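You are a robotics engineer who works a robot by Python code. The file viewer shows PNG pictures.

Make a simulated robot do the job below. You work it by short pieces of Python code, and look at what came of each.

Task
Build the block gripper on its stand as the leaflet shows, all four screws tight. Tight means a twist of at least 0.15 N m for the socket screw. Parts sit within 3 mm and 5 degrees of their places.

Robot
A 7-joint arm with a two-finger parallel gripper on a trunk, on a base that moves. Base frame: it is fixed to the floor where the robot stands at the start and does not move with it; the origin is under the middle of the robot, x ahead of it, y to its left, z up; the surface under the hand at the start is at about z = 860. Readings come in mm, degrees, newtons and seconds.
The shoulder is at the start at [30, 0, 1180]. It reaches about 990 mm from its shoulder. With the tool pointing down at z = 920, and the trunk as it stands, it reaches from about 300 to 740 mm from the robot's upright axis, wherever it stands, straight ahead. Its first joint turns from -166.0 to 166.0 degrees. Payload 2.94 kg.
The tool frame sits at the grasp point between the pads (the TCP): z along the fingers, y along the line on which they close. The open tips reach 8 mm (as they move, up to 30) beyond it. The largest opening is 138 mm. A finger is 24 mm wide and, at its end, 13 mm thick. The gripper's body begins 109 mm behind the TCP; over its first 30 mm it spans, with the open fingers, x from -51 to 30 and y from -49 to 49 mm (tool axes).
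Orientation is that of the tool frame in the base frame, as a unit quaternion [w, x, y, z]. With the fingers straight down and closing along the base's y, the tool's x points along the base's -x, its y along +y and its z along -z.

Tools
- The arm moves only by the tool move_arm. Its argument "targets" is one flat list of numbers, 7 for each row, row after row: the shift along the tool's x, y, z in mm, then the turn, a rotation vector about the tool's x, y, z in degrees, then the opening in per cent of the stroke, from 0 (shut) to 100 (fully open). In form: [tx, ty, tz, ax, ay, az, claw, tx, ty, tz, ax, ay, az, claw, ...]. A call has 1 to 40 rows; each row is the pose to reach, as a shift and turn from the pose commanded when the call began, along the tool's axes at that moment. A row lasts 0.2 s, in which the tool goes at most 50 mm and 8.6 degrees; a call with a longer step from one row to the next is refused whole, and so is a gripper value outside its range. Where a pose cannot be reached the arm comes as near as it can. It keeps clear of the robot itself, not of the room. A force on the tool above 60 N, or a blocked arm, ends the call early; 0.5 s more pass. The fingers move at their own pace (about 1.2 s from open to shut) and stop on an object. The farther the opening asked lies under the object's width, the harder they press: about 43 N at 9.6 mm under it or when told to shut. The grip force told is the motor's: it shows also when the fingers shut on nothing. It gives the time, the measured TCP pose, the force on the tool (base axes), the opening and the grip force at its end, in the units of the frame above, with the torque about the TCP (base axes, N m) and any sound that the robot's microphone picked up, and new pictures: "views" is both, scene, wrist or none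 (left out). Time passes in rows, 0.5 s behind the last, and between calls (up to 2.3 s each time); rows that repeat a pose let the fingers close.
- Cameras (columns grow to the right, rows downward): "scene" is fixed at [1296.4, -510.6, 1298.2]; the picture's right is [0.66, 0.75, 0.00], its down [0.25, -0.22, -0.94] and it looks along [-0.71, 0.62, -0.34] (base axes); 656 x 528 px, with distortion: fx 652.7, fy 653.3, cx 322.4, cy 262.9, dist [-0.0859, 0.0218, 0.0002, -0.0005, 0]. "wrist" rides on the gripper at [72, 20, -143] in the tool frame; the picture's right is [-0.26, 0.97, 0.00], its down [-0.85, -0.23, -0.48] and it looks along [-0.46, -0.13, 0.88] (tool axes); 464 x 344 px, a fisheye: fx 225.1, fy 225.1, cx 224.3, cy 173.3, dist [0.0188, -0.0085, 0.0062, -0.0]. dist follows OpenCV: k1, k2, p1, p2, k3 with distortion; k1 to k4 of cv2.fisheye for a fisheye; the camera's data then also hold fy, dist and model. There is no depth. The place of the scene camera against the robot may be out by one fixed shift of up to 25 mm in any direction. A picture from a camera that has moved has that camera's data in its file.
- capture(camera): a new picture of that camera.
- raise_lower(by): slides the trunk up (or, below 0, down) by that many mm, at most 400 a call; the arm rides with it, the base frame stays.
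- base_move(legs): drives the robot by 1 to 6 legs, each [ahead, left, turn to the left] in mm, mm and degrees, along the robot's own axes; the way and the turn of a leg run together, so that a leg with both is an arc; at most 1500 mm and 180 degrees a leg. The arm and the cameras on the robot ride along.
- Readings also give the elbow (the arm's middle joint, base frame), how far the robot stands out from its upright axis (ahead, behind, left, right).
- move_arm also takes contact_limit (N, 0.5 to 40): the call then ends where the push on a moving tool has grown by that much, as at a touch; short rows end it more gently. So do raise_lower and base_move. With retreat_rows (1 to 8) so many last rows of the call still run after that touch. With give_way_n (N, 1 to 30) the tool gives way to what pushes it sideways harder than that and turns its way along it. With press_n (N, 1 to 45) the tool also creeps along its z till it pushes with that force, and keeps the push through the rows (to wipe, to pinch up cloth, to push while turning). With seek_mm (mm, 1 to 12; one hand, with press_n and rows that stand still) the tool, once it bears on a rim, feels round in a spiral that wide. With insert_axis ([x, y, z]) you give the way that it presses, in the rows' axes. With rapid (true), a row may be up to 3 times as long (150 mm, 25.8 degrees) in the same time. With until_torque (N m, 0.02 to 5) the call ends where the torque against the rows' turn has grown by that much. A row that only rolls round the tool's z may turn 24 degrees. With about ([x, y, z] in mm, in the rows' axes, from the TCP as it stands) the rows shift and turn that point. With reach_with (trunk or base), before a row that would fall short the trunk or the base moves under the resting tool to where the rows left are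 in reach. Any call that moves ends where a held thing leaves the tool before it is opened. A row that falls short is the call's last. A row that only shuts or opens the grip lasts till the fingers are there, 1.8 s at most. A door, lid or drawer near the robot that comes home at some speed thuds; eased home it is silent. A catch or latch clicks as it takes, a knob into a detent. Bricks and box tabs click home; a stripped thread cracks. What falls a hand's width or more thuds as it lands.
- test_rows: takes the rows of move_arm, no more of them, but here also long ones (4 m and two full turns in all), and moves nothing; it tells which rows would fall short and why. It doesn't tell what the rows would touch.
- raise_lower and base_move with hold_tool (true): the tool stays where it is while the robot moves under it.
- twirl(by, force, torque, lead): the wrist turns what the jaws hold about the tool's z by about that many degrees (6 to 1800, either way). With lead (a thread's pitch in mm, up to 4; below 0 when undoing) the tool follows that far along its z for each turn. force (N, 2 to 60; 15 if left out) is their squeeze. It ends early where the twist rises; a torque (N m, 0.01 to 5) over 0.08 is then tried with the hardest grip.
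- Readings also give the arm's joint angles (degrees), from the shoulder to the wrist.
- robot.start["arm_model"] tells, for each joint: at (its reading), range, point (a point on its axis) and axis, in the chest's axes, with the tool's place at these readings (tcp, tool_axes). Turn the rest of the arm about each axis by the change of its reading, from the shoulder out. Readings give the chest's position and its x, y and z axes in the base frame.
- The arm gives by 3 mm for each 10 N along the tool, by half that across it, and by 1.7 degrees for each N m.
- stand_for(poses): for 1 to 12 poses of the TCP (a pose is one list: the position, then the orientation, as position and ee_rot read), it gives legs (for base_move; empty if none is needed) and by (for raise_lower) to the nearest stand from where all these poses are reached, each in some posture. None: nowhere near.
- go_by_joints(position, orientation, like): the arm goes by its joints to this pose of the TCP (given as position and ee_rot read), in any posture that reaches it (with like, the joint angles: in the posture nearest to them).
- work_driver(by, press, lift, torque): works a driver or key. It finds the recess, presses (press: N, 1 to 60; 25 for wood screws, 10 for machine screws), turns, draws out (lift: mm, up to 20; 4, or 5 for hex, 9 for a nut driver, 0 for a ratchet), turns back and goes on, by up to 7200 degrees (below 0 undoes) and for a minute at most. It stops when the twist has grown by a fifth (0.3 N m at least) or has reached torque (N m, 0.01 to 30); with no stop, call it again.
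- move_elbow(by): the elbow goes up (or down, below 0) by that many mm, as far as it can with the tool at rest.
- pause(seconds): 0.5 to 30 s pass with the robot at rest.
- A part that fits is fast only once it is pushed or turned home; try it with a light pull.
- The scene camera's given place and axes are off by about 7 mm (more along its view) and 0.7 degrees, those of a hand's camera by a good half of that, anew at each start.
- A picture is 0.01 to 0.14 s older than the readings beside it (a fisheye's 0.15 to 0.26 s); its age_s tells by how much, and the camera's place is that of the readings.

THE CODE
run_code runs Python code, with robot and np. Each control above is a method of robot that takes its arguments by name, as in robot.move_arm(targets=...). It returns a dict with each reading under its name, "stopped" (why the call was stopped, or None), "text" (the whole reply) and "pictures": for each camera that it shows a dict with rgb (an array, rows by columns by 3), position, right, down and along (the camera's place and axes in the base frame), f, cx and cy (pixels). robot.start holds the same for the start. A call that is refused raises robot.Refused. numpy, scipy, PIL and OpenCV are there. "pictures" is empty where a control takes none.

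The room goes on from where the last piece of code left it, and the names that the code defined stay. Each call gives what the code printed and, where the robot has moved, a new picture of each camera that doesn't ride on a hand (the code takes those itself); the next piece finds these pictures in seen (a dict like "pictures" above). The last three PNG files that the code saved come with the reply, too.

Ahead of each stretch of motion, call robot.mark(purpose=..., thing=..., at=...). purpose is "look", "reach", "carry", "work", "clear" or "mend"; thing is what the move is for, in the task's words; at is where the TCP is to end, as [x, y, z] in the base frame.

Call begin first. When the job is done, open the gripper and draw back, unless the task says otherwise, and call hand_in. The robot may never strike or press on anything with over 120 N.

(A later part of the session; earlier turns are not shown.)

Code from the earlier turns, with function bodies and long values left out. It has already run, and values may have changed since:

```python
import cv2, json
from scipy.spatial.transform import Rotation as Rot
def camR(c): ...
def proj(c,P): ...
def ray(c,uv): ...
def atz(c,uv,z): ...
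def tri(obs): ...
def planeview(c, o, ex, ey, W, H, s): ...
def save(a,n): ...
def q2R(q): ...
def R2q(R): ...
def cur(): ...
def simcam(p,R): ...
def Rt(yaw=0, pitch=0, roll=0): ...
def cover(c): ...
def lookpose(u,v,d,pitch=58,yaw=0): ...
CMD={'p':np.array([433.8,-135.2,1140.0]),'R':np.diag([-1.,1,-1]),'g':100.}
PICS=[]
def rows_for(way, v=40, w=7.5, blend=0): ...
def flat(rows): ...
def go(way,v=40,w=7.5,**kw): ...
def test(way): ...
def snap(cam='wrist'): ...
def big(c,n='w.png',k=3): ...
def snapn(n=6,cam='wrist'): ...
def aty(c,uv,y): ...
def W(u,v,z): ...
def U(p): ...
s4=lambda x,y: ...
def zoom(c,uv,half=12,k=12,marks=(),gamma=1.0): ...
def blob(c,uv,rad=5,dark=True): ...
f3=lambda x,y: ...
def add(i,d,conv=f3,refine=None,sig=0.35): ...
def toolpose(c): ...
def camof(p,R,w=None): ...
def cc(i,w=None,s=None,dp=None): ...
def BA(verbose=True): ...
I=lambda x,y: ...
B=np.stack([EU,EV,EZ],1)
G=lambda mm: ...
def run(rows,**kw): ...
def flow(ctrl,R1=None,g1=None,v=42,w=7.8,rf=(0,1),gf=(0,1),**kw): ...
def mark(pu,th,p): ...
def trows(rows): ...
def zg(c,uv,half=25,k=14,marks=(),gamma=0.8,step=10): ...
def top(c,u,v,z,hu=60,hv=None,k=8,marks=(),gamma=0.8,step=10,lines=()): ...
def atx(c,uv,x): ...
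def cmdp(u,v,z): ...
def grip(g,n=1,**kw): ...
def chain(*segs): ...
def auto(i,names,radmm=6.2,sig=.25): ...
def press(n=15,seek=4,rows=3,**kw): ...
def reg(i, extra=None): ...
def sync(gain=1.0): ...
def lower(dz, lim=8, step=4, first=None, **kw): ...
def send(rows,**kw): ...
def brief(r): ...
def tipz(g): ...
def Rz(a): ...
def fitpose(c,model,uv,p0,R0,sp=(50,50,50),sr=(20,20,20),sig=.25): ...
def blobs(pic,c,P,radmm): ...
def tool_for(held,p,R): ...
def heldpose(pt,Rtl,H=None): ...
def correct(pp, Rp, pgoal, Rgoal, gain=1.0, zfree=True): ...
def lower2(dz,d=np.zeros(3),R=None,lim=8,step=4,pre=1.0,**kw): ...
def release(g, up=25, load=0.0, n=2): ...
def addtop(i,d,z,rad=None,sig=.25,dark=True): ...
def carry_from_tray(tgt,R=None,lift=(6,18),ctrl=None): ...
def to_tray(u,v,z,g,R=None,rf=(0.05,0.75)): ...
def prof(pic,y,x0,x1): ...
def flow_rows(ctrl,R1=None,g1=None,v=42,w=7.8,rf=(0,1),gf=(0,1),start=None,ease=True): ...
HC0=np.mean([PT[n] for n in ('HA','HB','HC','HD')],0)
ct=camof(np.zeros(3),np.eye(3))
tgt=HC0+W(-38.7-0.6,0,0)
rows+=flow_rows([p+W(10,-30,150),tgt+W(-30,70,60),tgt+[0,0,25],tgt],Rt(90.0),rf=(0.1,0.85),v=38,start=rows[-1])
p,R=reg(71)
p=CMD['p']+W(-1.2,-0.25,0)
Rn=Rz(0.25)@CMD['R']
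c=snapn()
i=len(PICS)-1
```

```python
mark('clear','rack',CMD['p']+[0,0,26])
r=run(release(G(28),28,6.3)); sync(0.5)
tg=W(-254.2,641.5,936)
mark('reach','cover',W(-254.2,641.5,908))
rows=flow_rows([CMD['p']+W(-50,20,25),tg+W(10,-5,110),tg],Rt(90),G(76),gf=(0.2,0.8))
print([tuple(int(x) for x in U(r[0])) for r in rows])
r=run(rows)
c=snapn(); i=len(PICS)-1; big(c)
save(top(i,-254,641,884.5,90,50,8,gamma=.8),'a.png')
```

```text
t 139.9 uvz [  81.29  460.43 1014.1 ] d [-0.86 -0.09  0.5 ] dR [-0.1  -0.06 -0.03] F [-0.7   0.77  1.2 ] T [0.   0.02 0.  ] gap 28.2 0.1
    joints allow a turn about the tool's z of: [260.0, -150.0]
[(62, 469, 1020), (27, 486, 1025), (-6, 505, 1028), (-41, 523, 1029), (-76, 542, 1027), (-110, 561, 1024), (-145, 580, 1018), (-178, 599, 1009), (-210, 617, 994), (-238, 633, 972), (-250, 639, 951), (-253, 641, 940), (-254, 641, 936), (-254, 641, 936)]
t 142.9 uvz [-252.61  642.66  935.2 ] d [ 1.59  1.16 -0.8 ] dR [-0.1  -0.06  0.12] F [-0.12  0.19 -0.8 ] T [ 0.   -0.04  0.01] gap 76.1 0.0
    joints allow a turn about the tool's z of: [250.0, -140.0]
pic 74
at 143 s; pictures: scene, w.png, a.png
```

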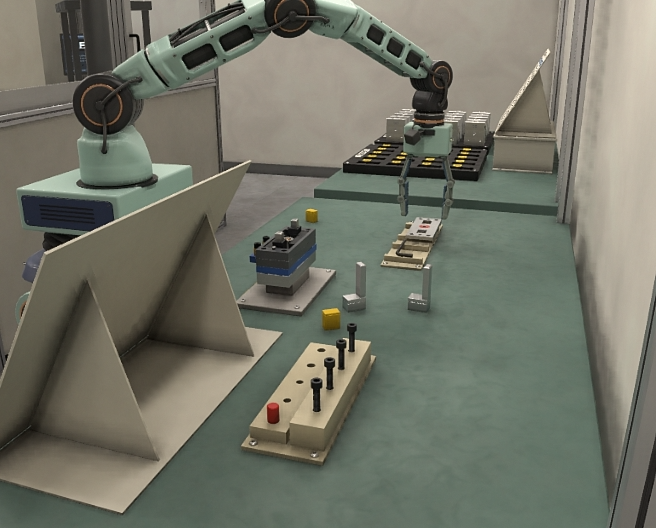

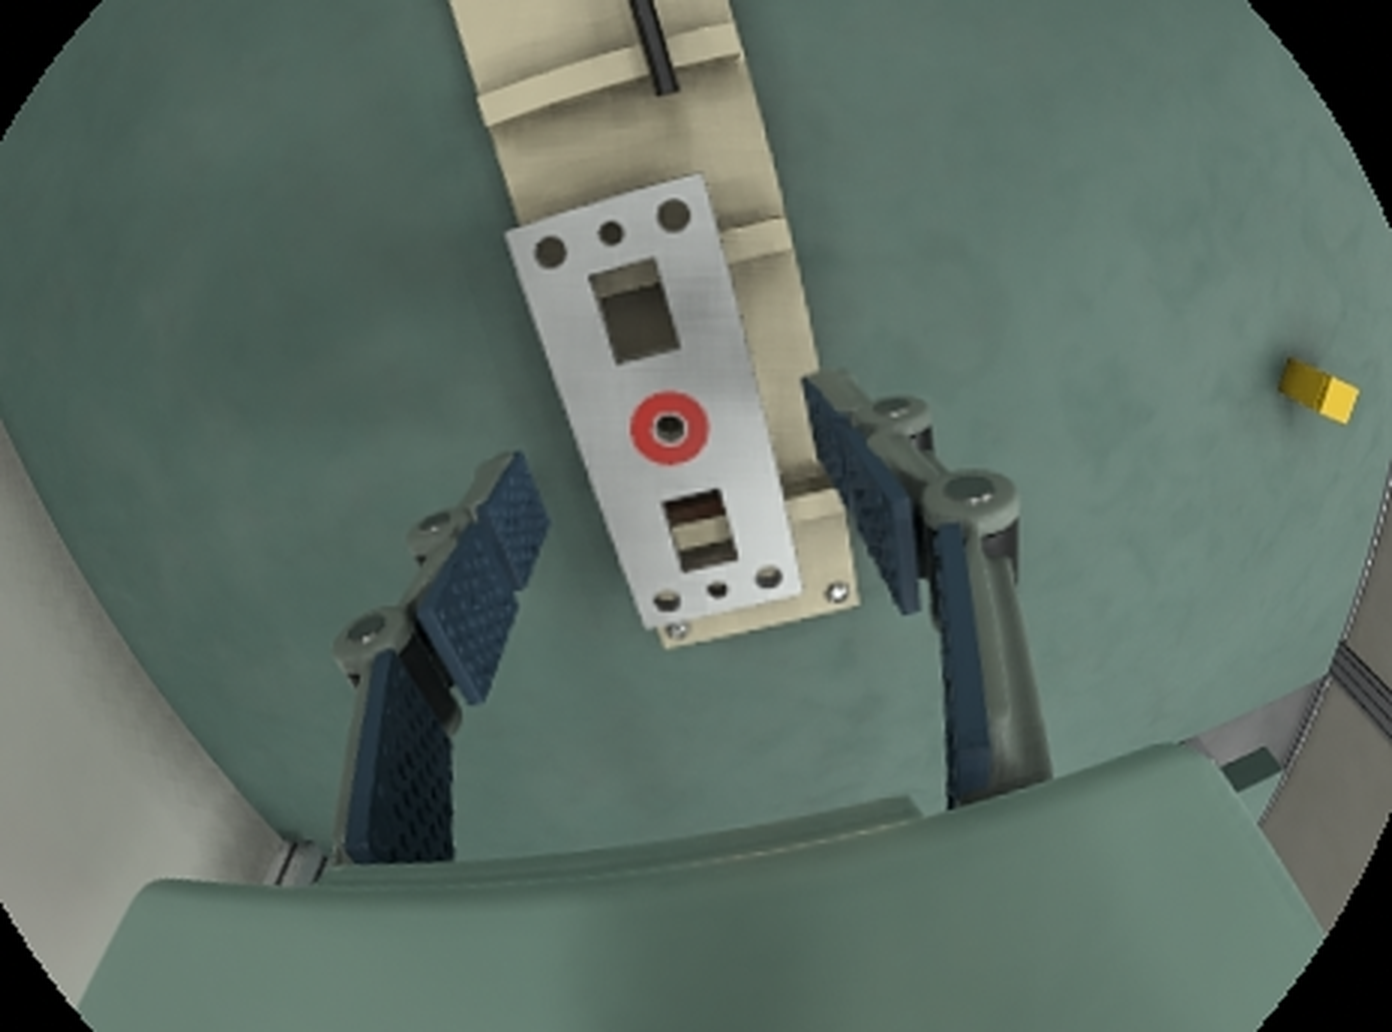

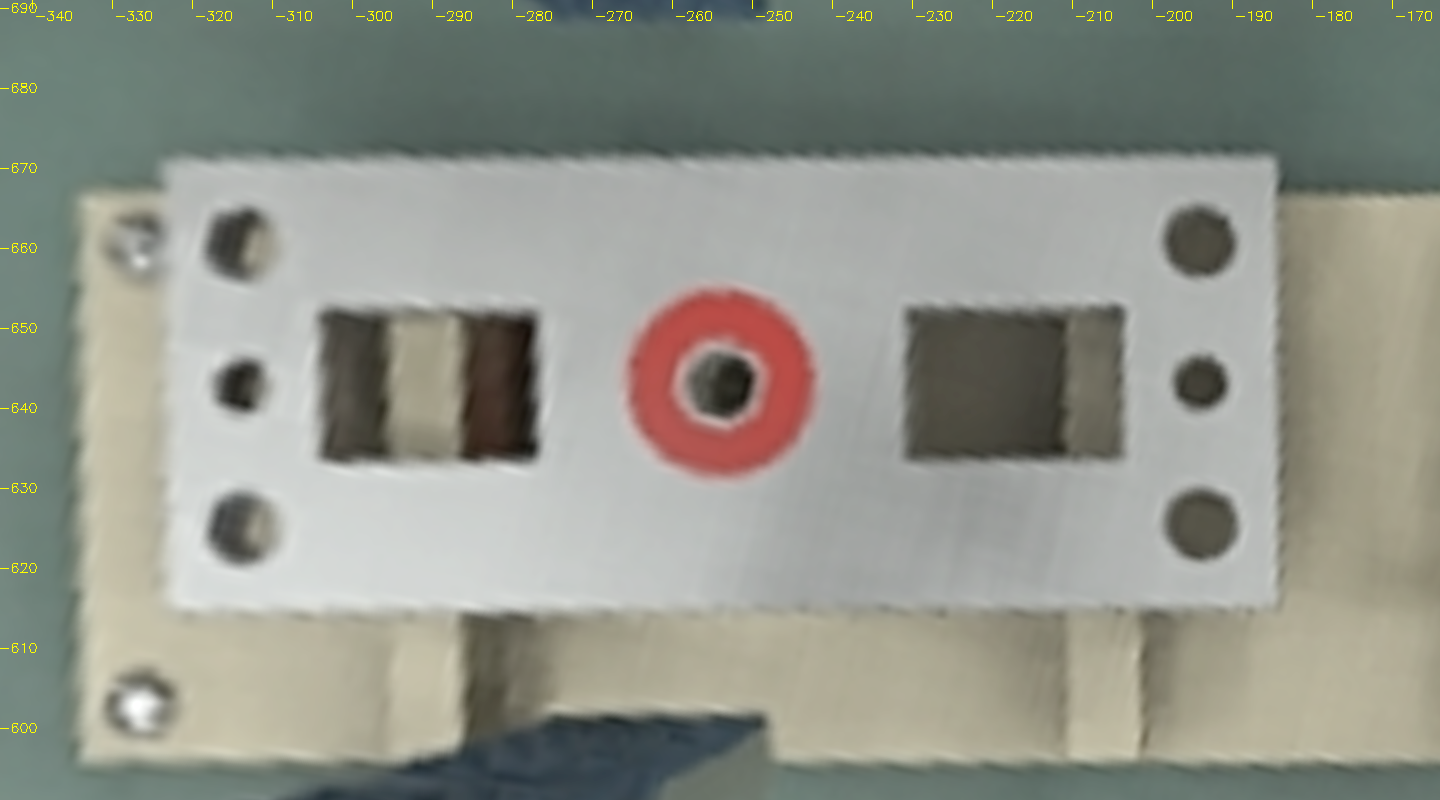

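```python
CV=np.array([(61,18,0),(61,-18,0),(-61,18,0),(-61,-18,0),(61,0,0),(-61,0,0),(0,0,0)],float)
c=cc(74); uvC=[proj(c,W(u,v,884.5)) for u,v in [(-194.1,660.8),(-193.9,625.4),(-313.8,660.6),(-313.6,625.0),(-194.0,643.1),(-313.8,642.8),(-253.9,642.9)]]
add(74,dict(kFL=(837,591)),sig=.5); reg(74)
pp,Rp=fitpose(cc(74),CV,uvC,W(-254,642,882),B,sp=(5,5,5),sr=(.2,.2,3)); print(U(pp),U(cc(74)['tool'][0]))
for j in (23,59,64,5):
    print(j,proj(cc(j),pp+CV[[0,1,4,6]]@Rp.T).round(1).tolist())
corn=np.array([(71,-29,0),(71,29,0),(71,-29,-8),(71,29,-8),(-71,-29,0),(-71,-29,-8)],float)
save(np.hstack([zg(PICS[j],proj(cc(j),pp+Rp@[62,-10,0]),hh,kk,list(proj(cc(j),pp+np.r_[CV,corn]@Rp.T)),.9) for j,hh,kk in((23,25,14),(5,20,17.5))]),'a.png')
```

```text
reg 74 dp [-1.92 -0.01  0.53  0.01  0.06  0.03] rms 1.04 tool [-253.3   640.88  935.51] minus cmd [ 0.9  -0.62 -0.49] rot [-0.21 -0.03  0.05] rot abs [-0.19  0.15 90.05]
fit d [-2.15 -0.39 -0.44  0.01 -0.01  0.18] rms 0.06
[-256.15  641.61  881.56] [-253.3   640.88  935.51]
23 [[44.4, 208.9], [60.8, 198.6], [52.1, 204.0], [88.5, 246.0]]
59 [[428.1, 124.2], [429.7, 91.3], [429.2, 108.1], [459.8, 102.1]]
64 [[386.5, 237.5], [386.9, 222.2], [386.8, 230.1], [418.1, 212.3]]
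5 [[427.5, 235.3], [410.7, 233.8], [419.0, 234.5], [423.5, 226.6]]
at 143 s; pictures: a.png
```

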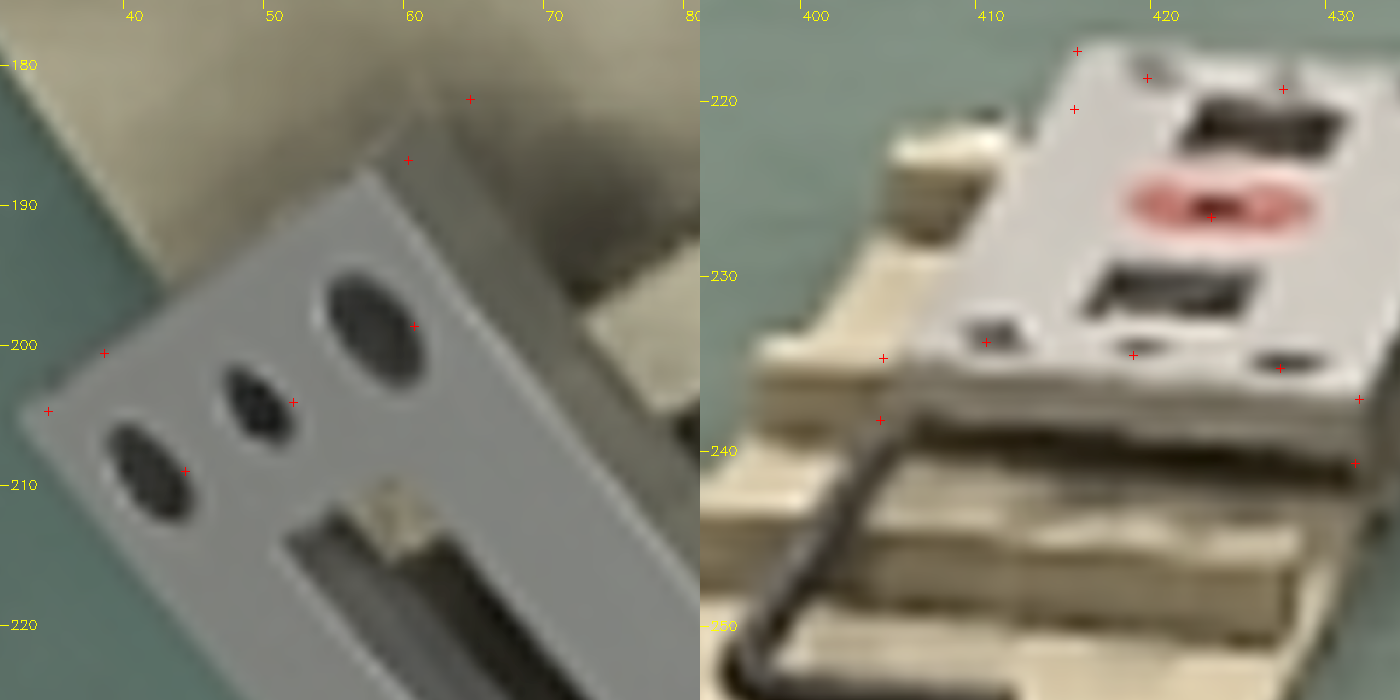

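```python
sync(0.9)
tg=pp.copy(); tg[2]=904.7
r=run(flow_rows([tg+[0,0,12],tg],Rt(90.1),G(68),v=16,ease=False)+[(tg,Rt(90.1),G(44))])
c=snapn(); i=len(PICS)-1; big(c)
c=cc(i); pt,Rtl=c['tool']
uvC=blobs(PICS[i],c,pp+CV[[0,1,4,5]]@Rp.T,5.5)
p2,R2=fitpose(c,CV[[0,1,4,5]],uvC,pp,Rp,sp=(5,5,3),sr=(.3,.3,3)); print(Rtl.T@(p2-pt))
```

```text
t 144.5 uvz [-255.23  642.96  904.4 ] d [ 0.92  1.35 -0.3 ] dR [0.2  0.11 0.02] F [-0.03  0.14 -0.1 ] T [ 0.01  0.03 -0.03] gap 57.7 43.3
    joints allow a turn about the tool's z of: [250.0, -140.0]
pic 75
fit d [ 0.87  2.13  1.33 -0.    0.05 -0.03] rms 0.04
[-0.25 -0.06 21.42]
at 145 s; pictures: scene, w.png
```

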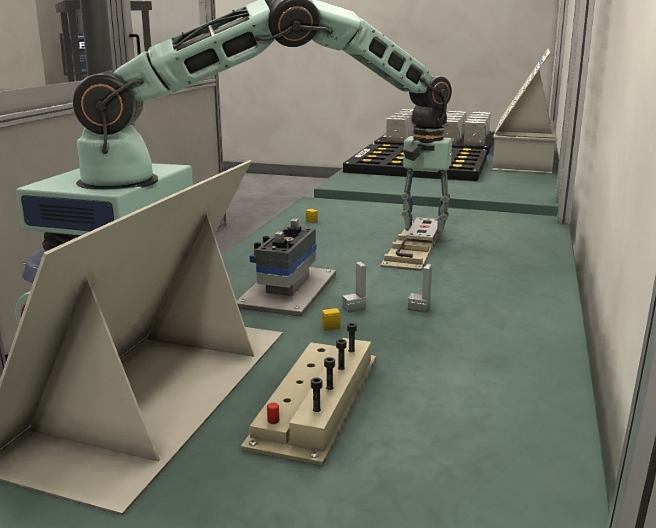

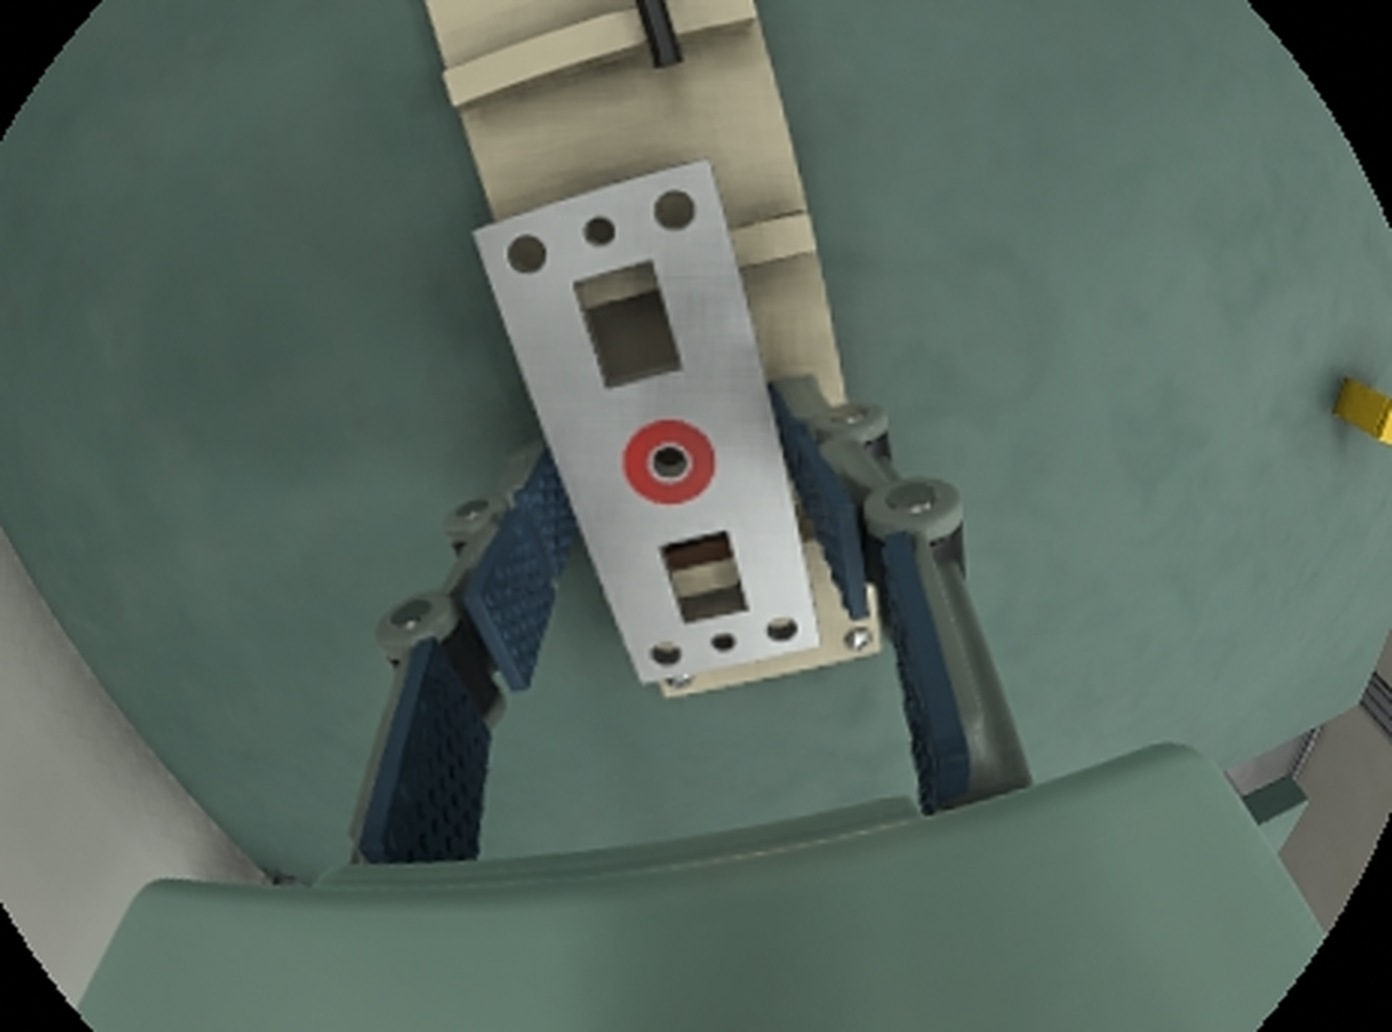

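```python
HELD=(Rtl.T@(p2-pt),Rtl.T@R2)
RH=B@Rz(-0.18)
tg,Rg=tool_for(HELD,np.r_[HC0[:2],987],RH); print(U(tg),U(np.degrees(Rot.from_matrix(Rg@Rt(90).T).as_rotvec())))
sync(0.6); p=CMD['p']
rows=[(p+[0,0,6],CMD['R'],CMD['g'])]
rows+=flow_rows([p+W(20,-10,150),tg+W(-70,30,60),tg+[0,0,35],tg],Rg,v=40,start=rows[-1])
print([tuple(int(x) for x in U(r[0])) for r in rows])
mark('carry','cover',tg-[0,0,25])
r=run(rows)
c=snapn(); i=len(PICS)-1; big(c); s=snapn(4,'scene'); save(zg(s,(285,235),40,13,gamma=.65),'b.png')
```

```text
[ 122.93  460.64 1008.41] [ 0.17  0.07 -0.2 ]
[(-255, 642, 910), (-250, 640, 930), (-231, 630, 962), (-204, 617, 987), (-174, 602, 1005), (-141, 586, 1019), (-108, 570, 1030), (-74, 554, 1037), (-39, 537, 1042), (-5, 520, 1045), (29, 504, 1045), (64, 487, 1043), (98, 471, 1034), (117, 463, 1022), (122, 460, 1012), (122, 460, 1008), (122, 460, 1008)]
t 148.2 uvz [ 123.21  461.69 1009.2 ] d [0.28 1.04 0.79] dR [-0.11 -0.17 -0.09] F [ 0.26  0.43 -1.8 ] T [ 0.   -0.05 -0.03] gap 57.7 42.5
    joints allow a turn about the tool's z of: [270.0, -140.0]
pic 76
pic 77
at 148 s; pictures: scene, w.png, b.png
```

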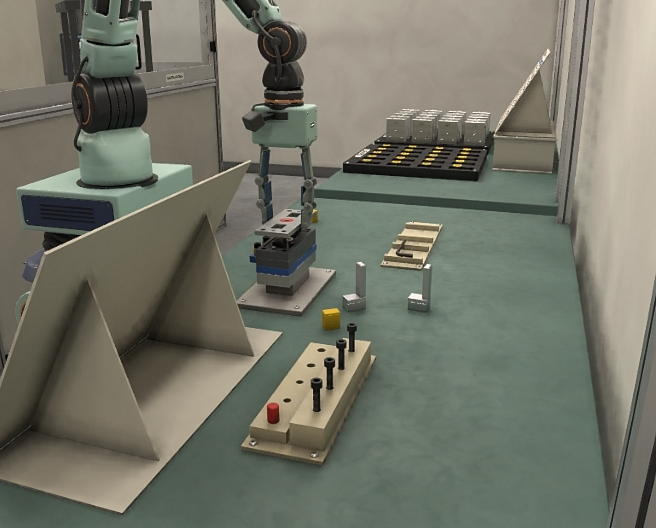

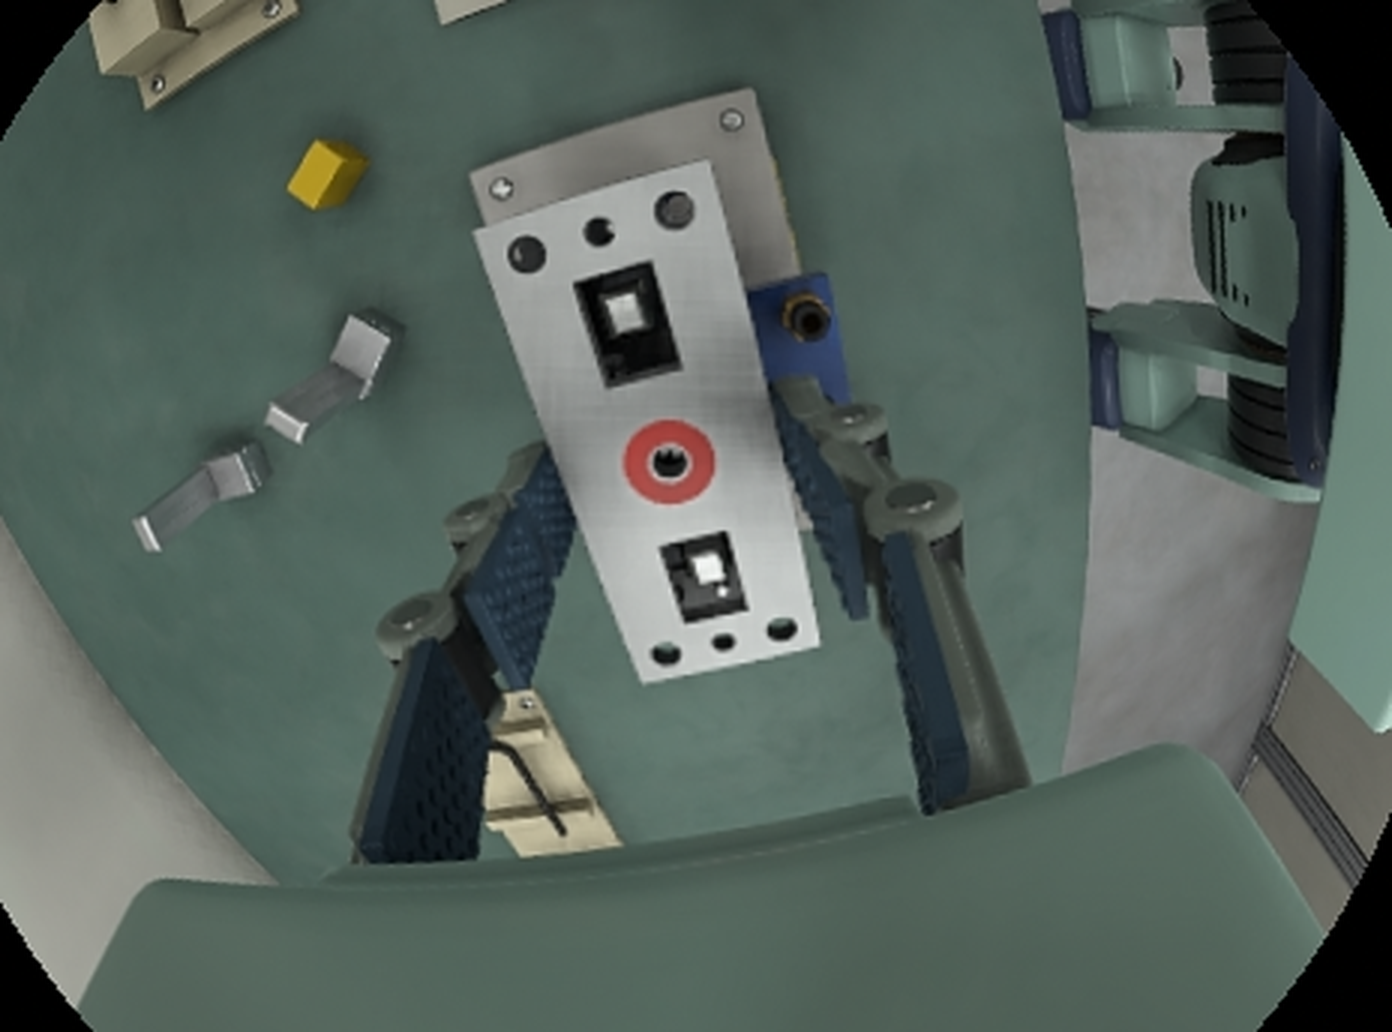

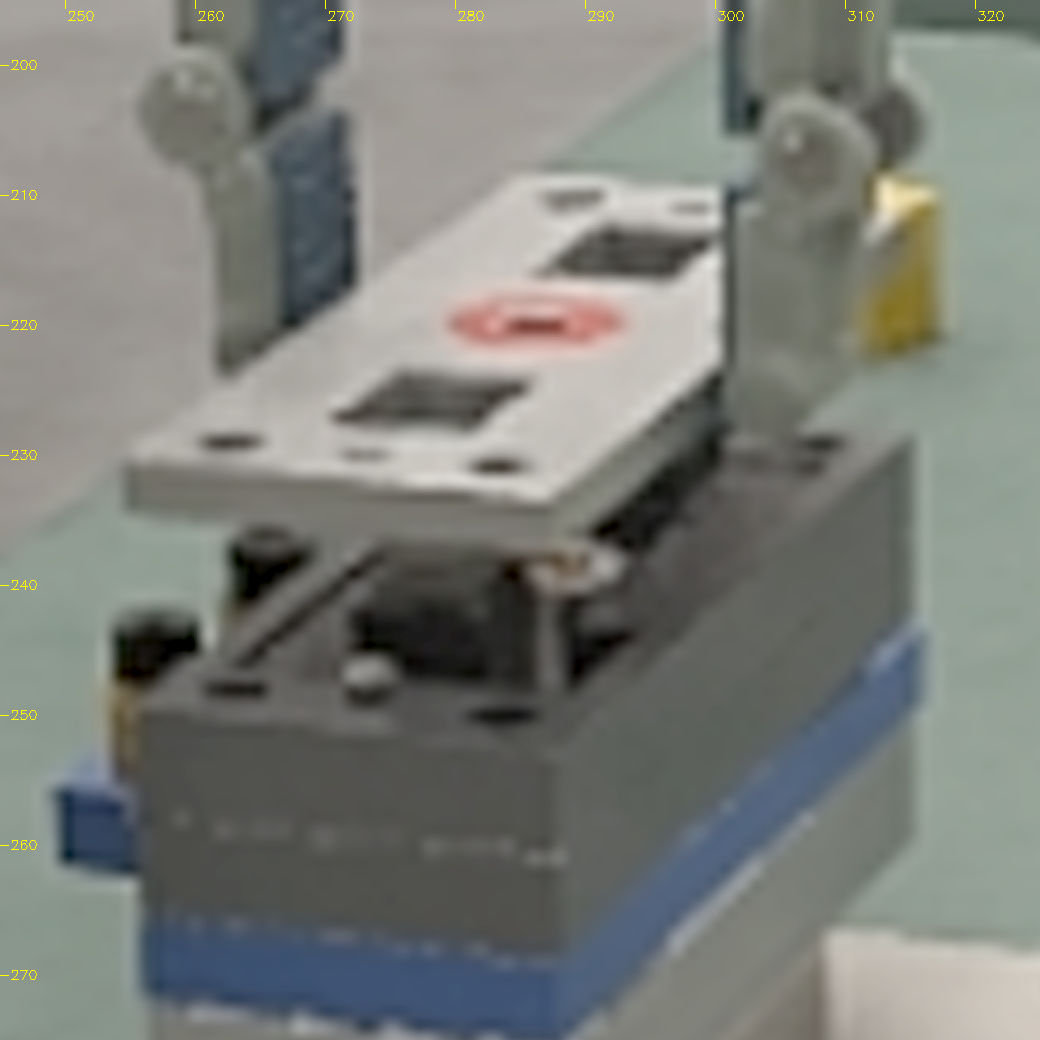

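```python
add(76,dict(BR=(501,189),FR=(732,120),tBL=(157,84),tFL=(272,8),kFR=(527,703),e2=(441,26)),sig=.45)
pt,Rtl=reg(76); pp,Rp=heldpose(pt,Rtl); print(U(pp-HC0))
sc=cc(77); print(proj(sc,pp+CV@Rp.T).round(1).tolist(),'seen (283.2,230.9) (262.7,229.0) - (289.1,210.3) (273.0,230.0) (298.3,211.0) (286.2,220.1)')
save(np.vstack([top(76,122.6,460.8,975.2,75,25,10,gamma=.6,lines=[[U(pp+Rp@[s*a,b,0]) for a,b in ((23.6,-9.5),(51.3,-9.5),(51.3,9.5),(23.6,9.5))] for s in (1,-1)],step=5),top(76,122.6,460.8,963,75,25,10,gamma=.45,lines=[[U(pp+Rp@[s*a,b,0]) for a,b in ((23.6,-9.5),(51.3,-9.5),(51.3,9.5),(23.6,9.5))] for s in (1,-1)],step=5)]),'a.png')
```

```text
reg 76 dp [ 0.28 -0.72  0.56 -0.07 -0.08 -0.06] rms 0.24 tool [ 123.9   461.27 1009.41] minus cmd [0.97 0.62 1.  ] rot [-0.12 -0.33 -0.18] rot abs [-0.17 -0.24 89.62]
part at [123.74 461.35 988.  ] rot [-0.12 -0.33 -0.36]
[ 1.1   0.58 34.1 ]
[[283.1, 230.1], [262.6, 228.1], [307.7, 211.3], [288.8, 209.7], [272.8, 229.1], [298.2, 210.5], [286.1, 219.4]] seen (283.2,230.9) (262.7,229.0) - (289.1,210.3) (273.0,230.0) (298.3,211.0) (286.2,220.1)
at 148 s; pictures: a.png
```

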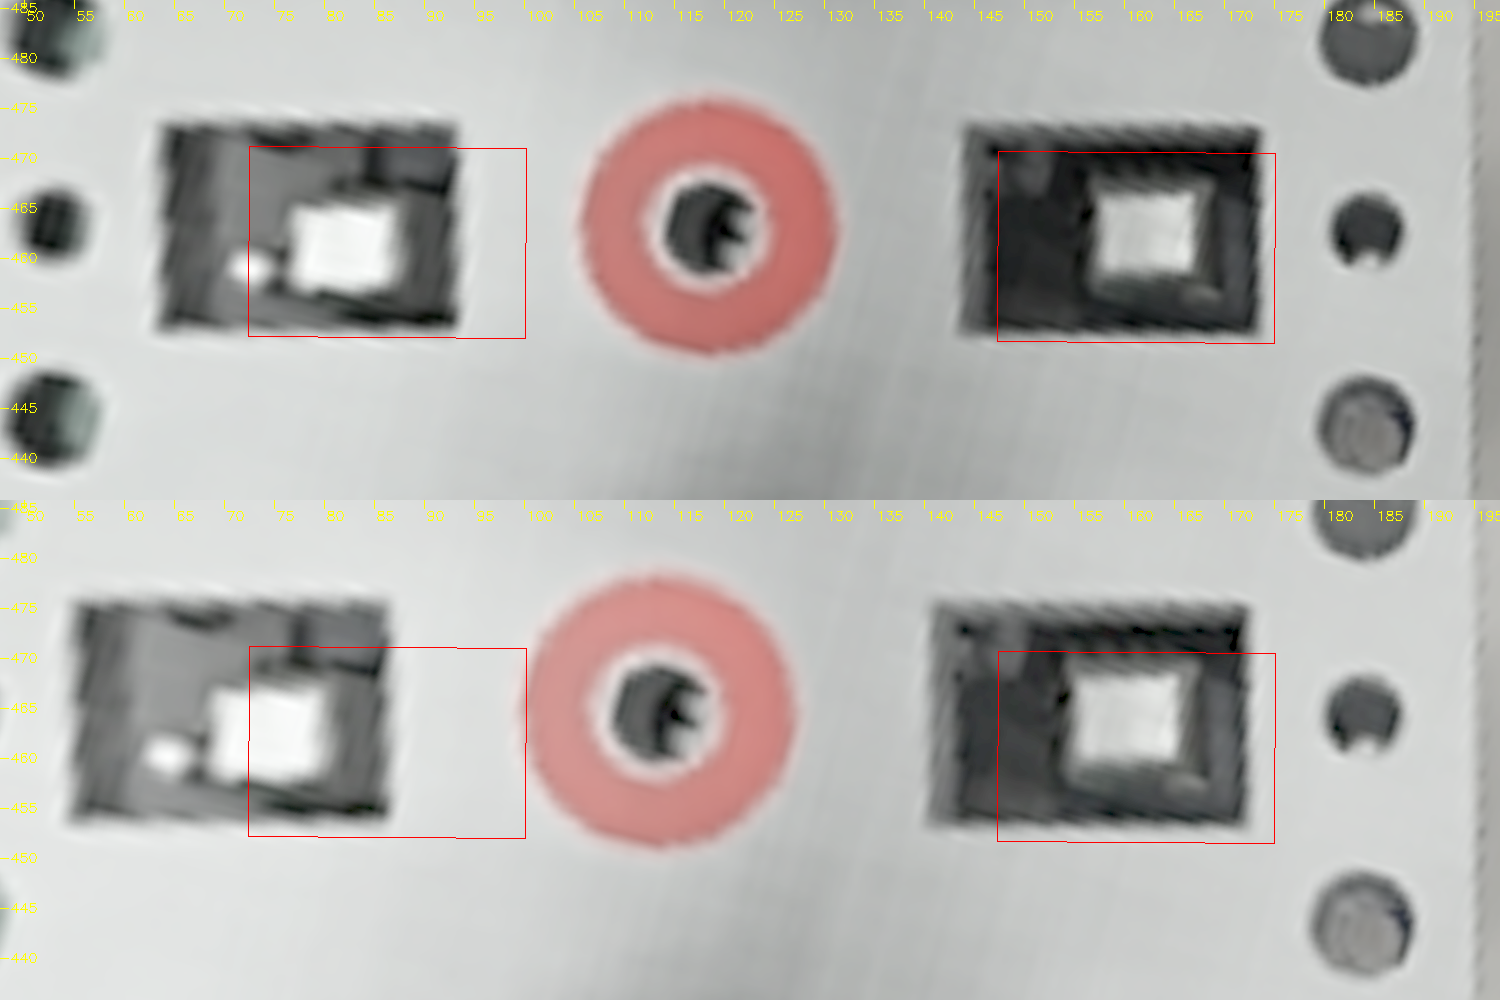

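```python
d,Rn=correct(pp,Rp,W(122.6,461.5,0),B@Rz(0.75),1.0); print(U(d))
mark('work','cover',CMD['p']-[0,0,25])
r=lower2(19.2,d,Rn,lim=4,step=4,pre=2)
c=snapn(); i=len(PICS)-1; s=snapn(4,'scene'); save(zg(s,(285,240),40,13,gamma=.65),'b.png')
save(top(i,122.6,460.8,cur()[0][2]-21.4,75,35,10,gamma=.55,step=5),'a.png')
```

```text
[-1.03  0.1   0.  ]
t 150.1 uvz [121.73 460.6  994.  ] d [-0.17 -0.15  0.  ] dR [ 0.1   0.08 -0.13] F [-0.1  -0.17 -1.3 ] T [0.02 0.01 0.01] gap 57.7 42.8
    joints allow a turn about the tool's z of: [330.0, -140.0] / stopped in row 6: the force on the tool changed by as much as was asked; the commanded pose now lies on the row's line, as far along as the tool got
pic 78
pic 79
at 150 s; pictures: scene, b.png, a.png
```

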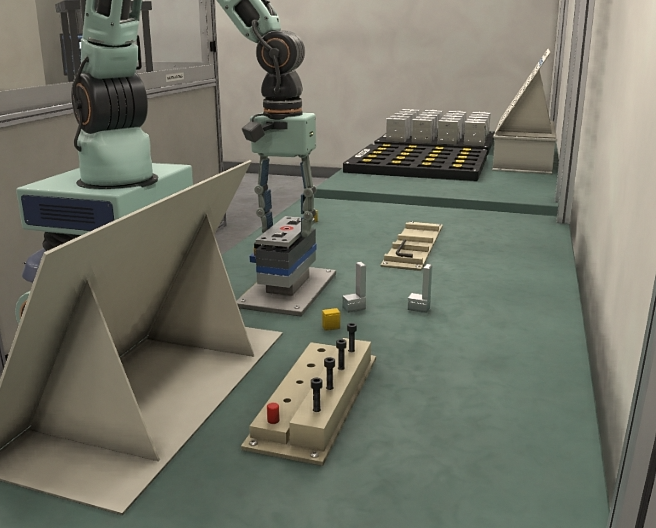

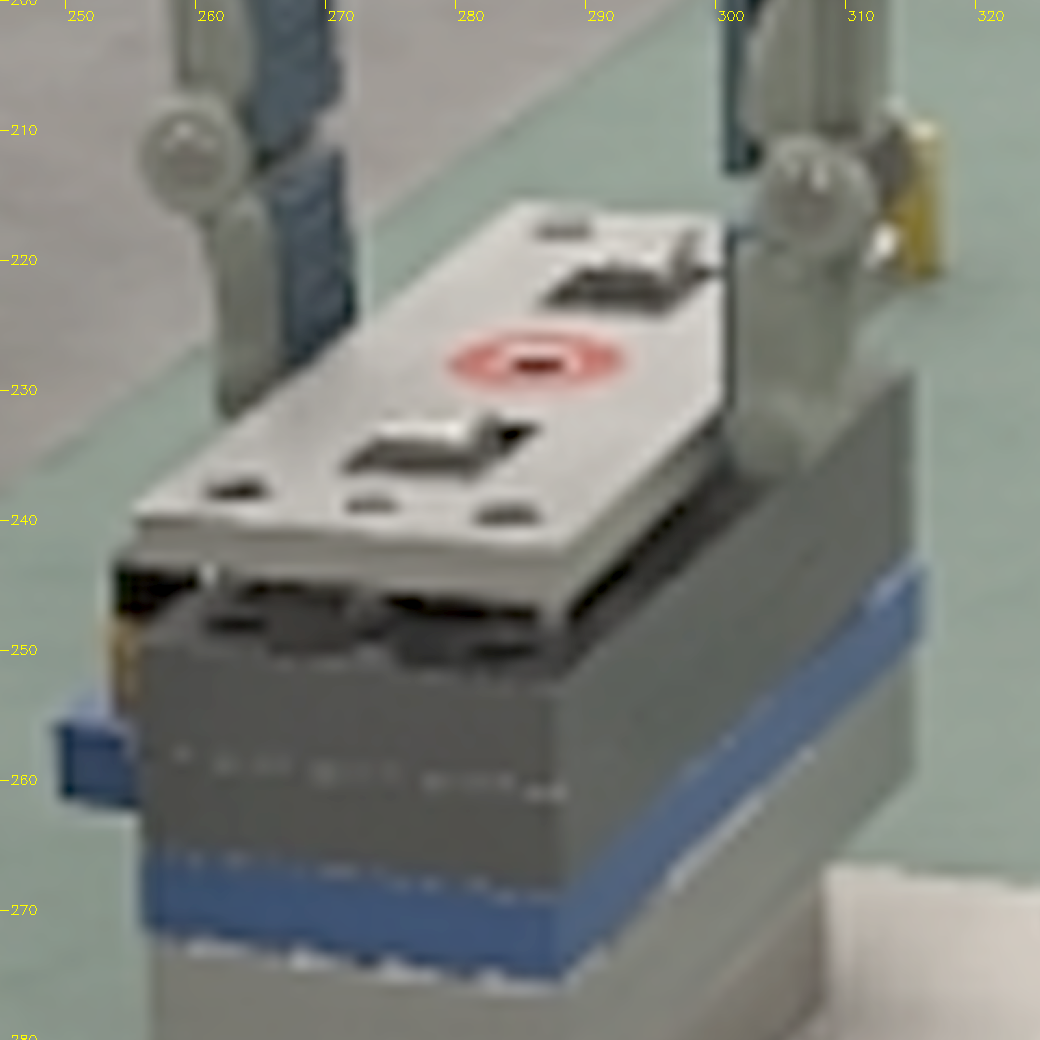

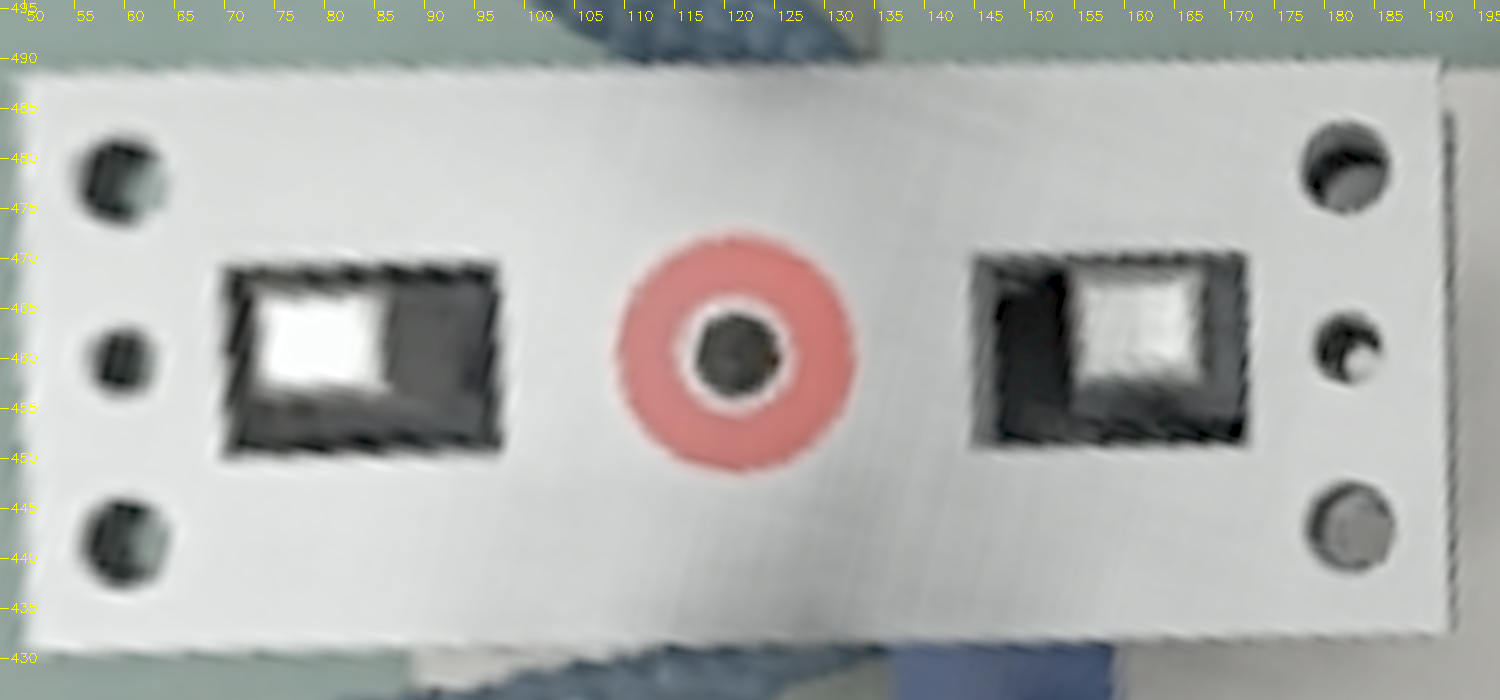

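```python
big(PICS[78])
print(U(cc(78)['position']),U(cc(78)['tool'][0]))
def toolview(pic,x,y,z,hx,hy,k,gamma=.5,step=5,lines=()):
    c=dict(camof(np.zeros(3),np.eye(3))); c['rgb']=pic['rgb']
    im=planeview(c,[x,y,z],[1,0,0],[0,1,0],int(2*hx*k),int(2*hy*k),k); im=(255*(im/255.)**gamma).astype(np.uint8)
    X=lambda a:int(round((a-x+hx)*k)); Y=lambda b:int(round((b-y+hy)*k))
    for a in range(int(np.ceil((x-hx)/step))*step,int(x+hx)+1,step): cv2.line(im,(X(a),0),(X(a),8),(255,255,0),1); cv2.putText(im,str(a),(X(a)+2,20),0,0.45,(255,255,0),1)
    for b in range(int(np.ceil((y-hy)/step))*step,int(y+hy)+1,step): cv2.line(im,(0,Y(b)),(8,Y(b)),(255,255,0),1); cv2.putText(im,str(b),(10,Y(b)+4),0,0.45,(255,255,0),1)
    for L in lines: cv2.polylines(im,[np.array([(X(a[0]),Y(a[1])) for a in L],np.int32)],True,(255,0,0),1)
    return im
c=snapn(16)
win=[[(s*a-0.25,b-0.06) for a,b in ((23.6,-9.5),(51.3,-9.5),(51.3,9.5),(23.6,9.5))] for s in (1,-1)]
save(np.vstack([np.hstack([toolview(c,s*38,0,z,20,16,18,.45,lines=win) for s in(-1,1)]) for z in (18.0,30.5)]),'a.png')
```

```text
[ 189.65  440.39 1132.44] [121.79 460.08 994.31]
pic 80
at 150 s; pictures: w.png, a.png
```

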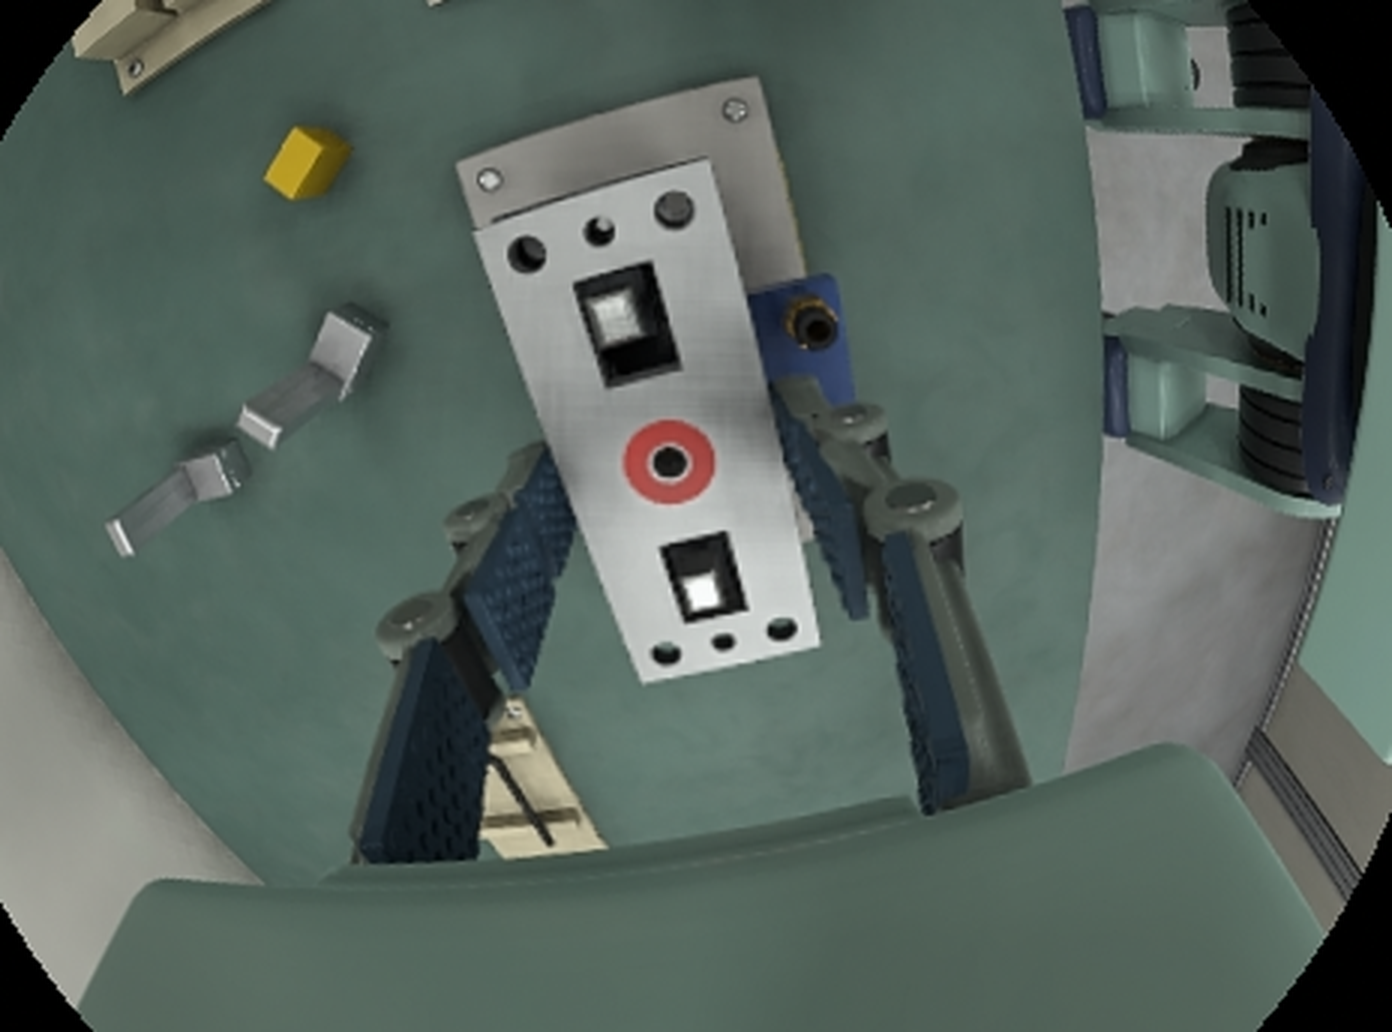

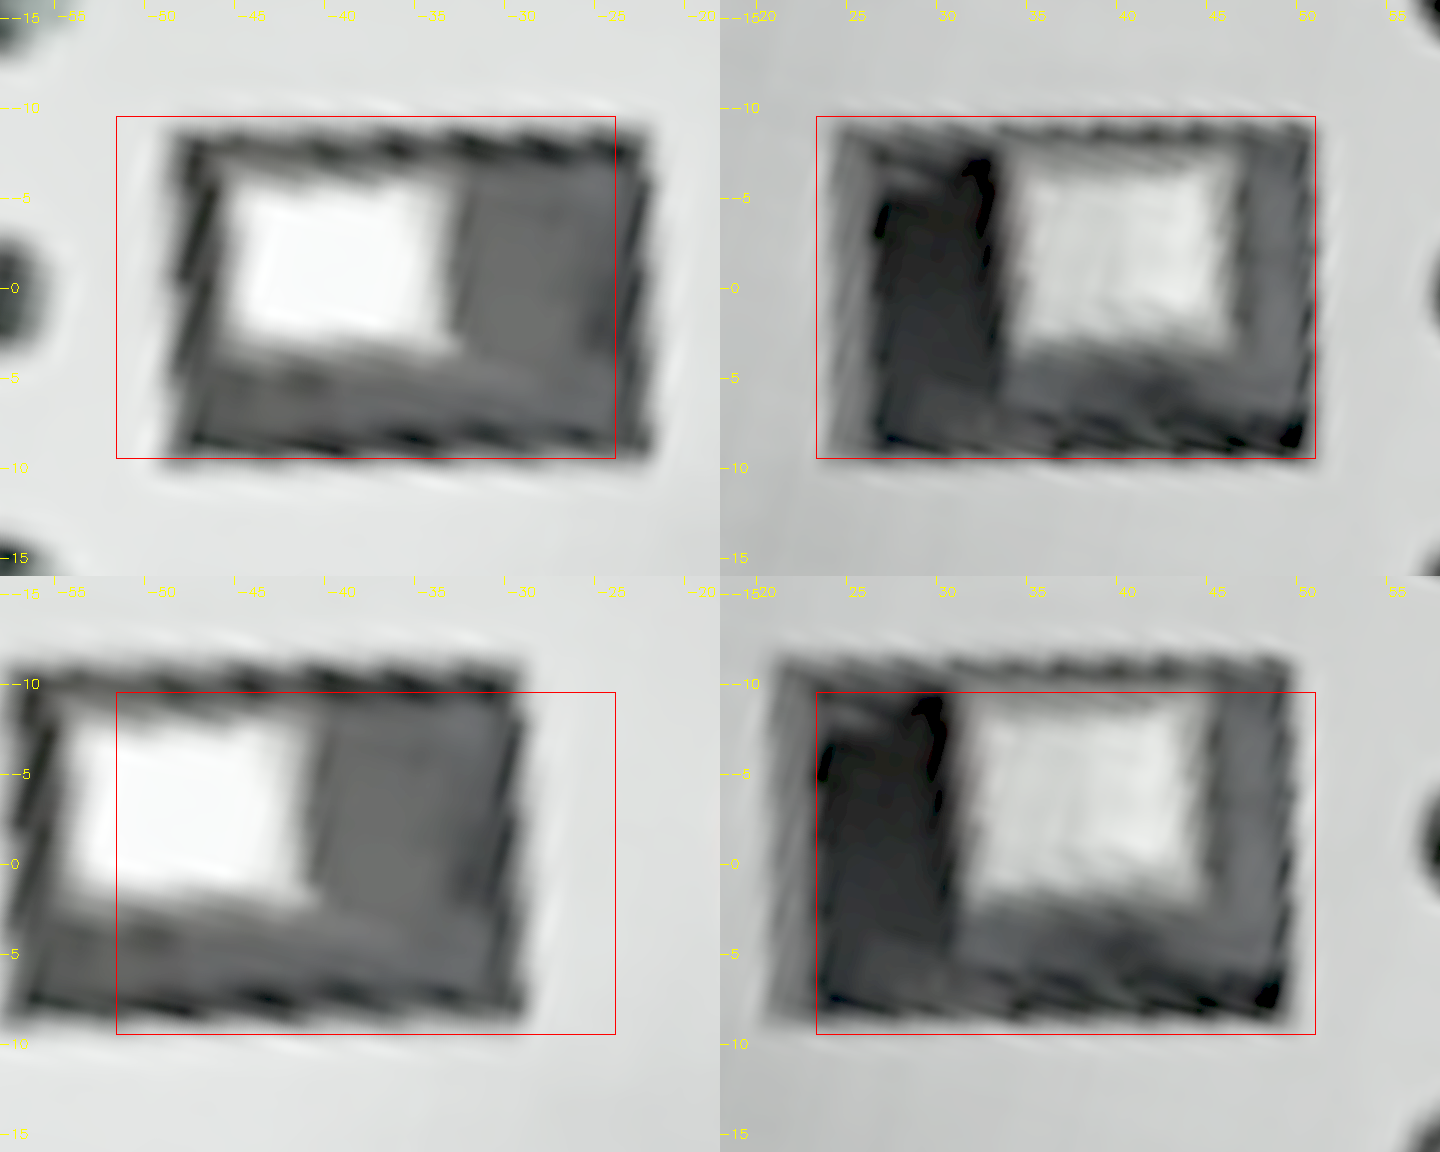

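```python
r=lower2(5.2,W(0.2,1.6,0),Rz(0.5)@CMD['R'],lim=4,step=2,pre=0.0)
c=snapn(12); i=len(PICS)-1
save(np.vstack([np.hstack([toolview(c,s*38,0,z,20,16,18,.45,lines=win) for s in(-1,1)]) for z in (cur()[0][2]-976,21.4)]),'a.png')
s=snapn(4,'scene'); save(zg(s,(285,240),40,13,gamma=.65),'b.png')
```

```text
t 151.8 uvz [121.03 461.37 990.8 ] d [-1.07 -0.97  0.  ] dR [ 0.18 -0.28 -0.27] F [ 0.84 -0.16  0.  ] T [-0.03  0.02  0.  ] gap 57.7 43.3
    joints allow a turn about the tool's z of: [330.0, -140.0] / stopped in row 4: the force on the tool changed by as much as was asked; the commanded pose now lies on the row's line, as far along as the tool got
pic 81
pic 82
at 152 s; pictures: scene, a.png, b.png
```

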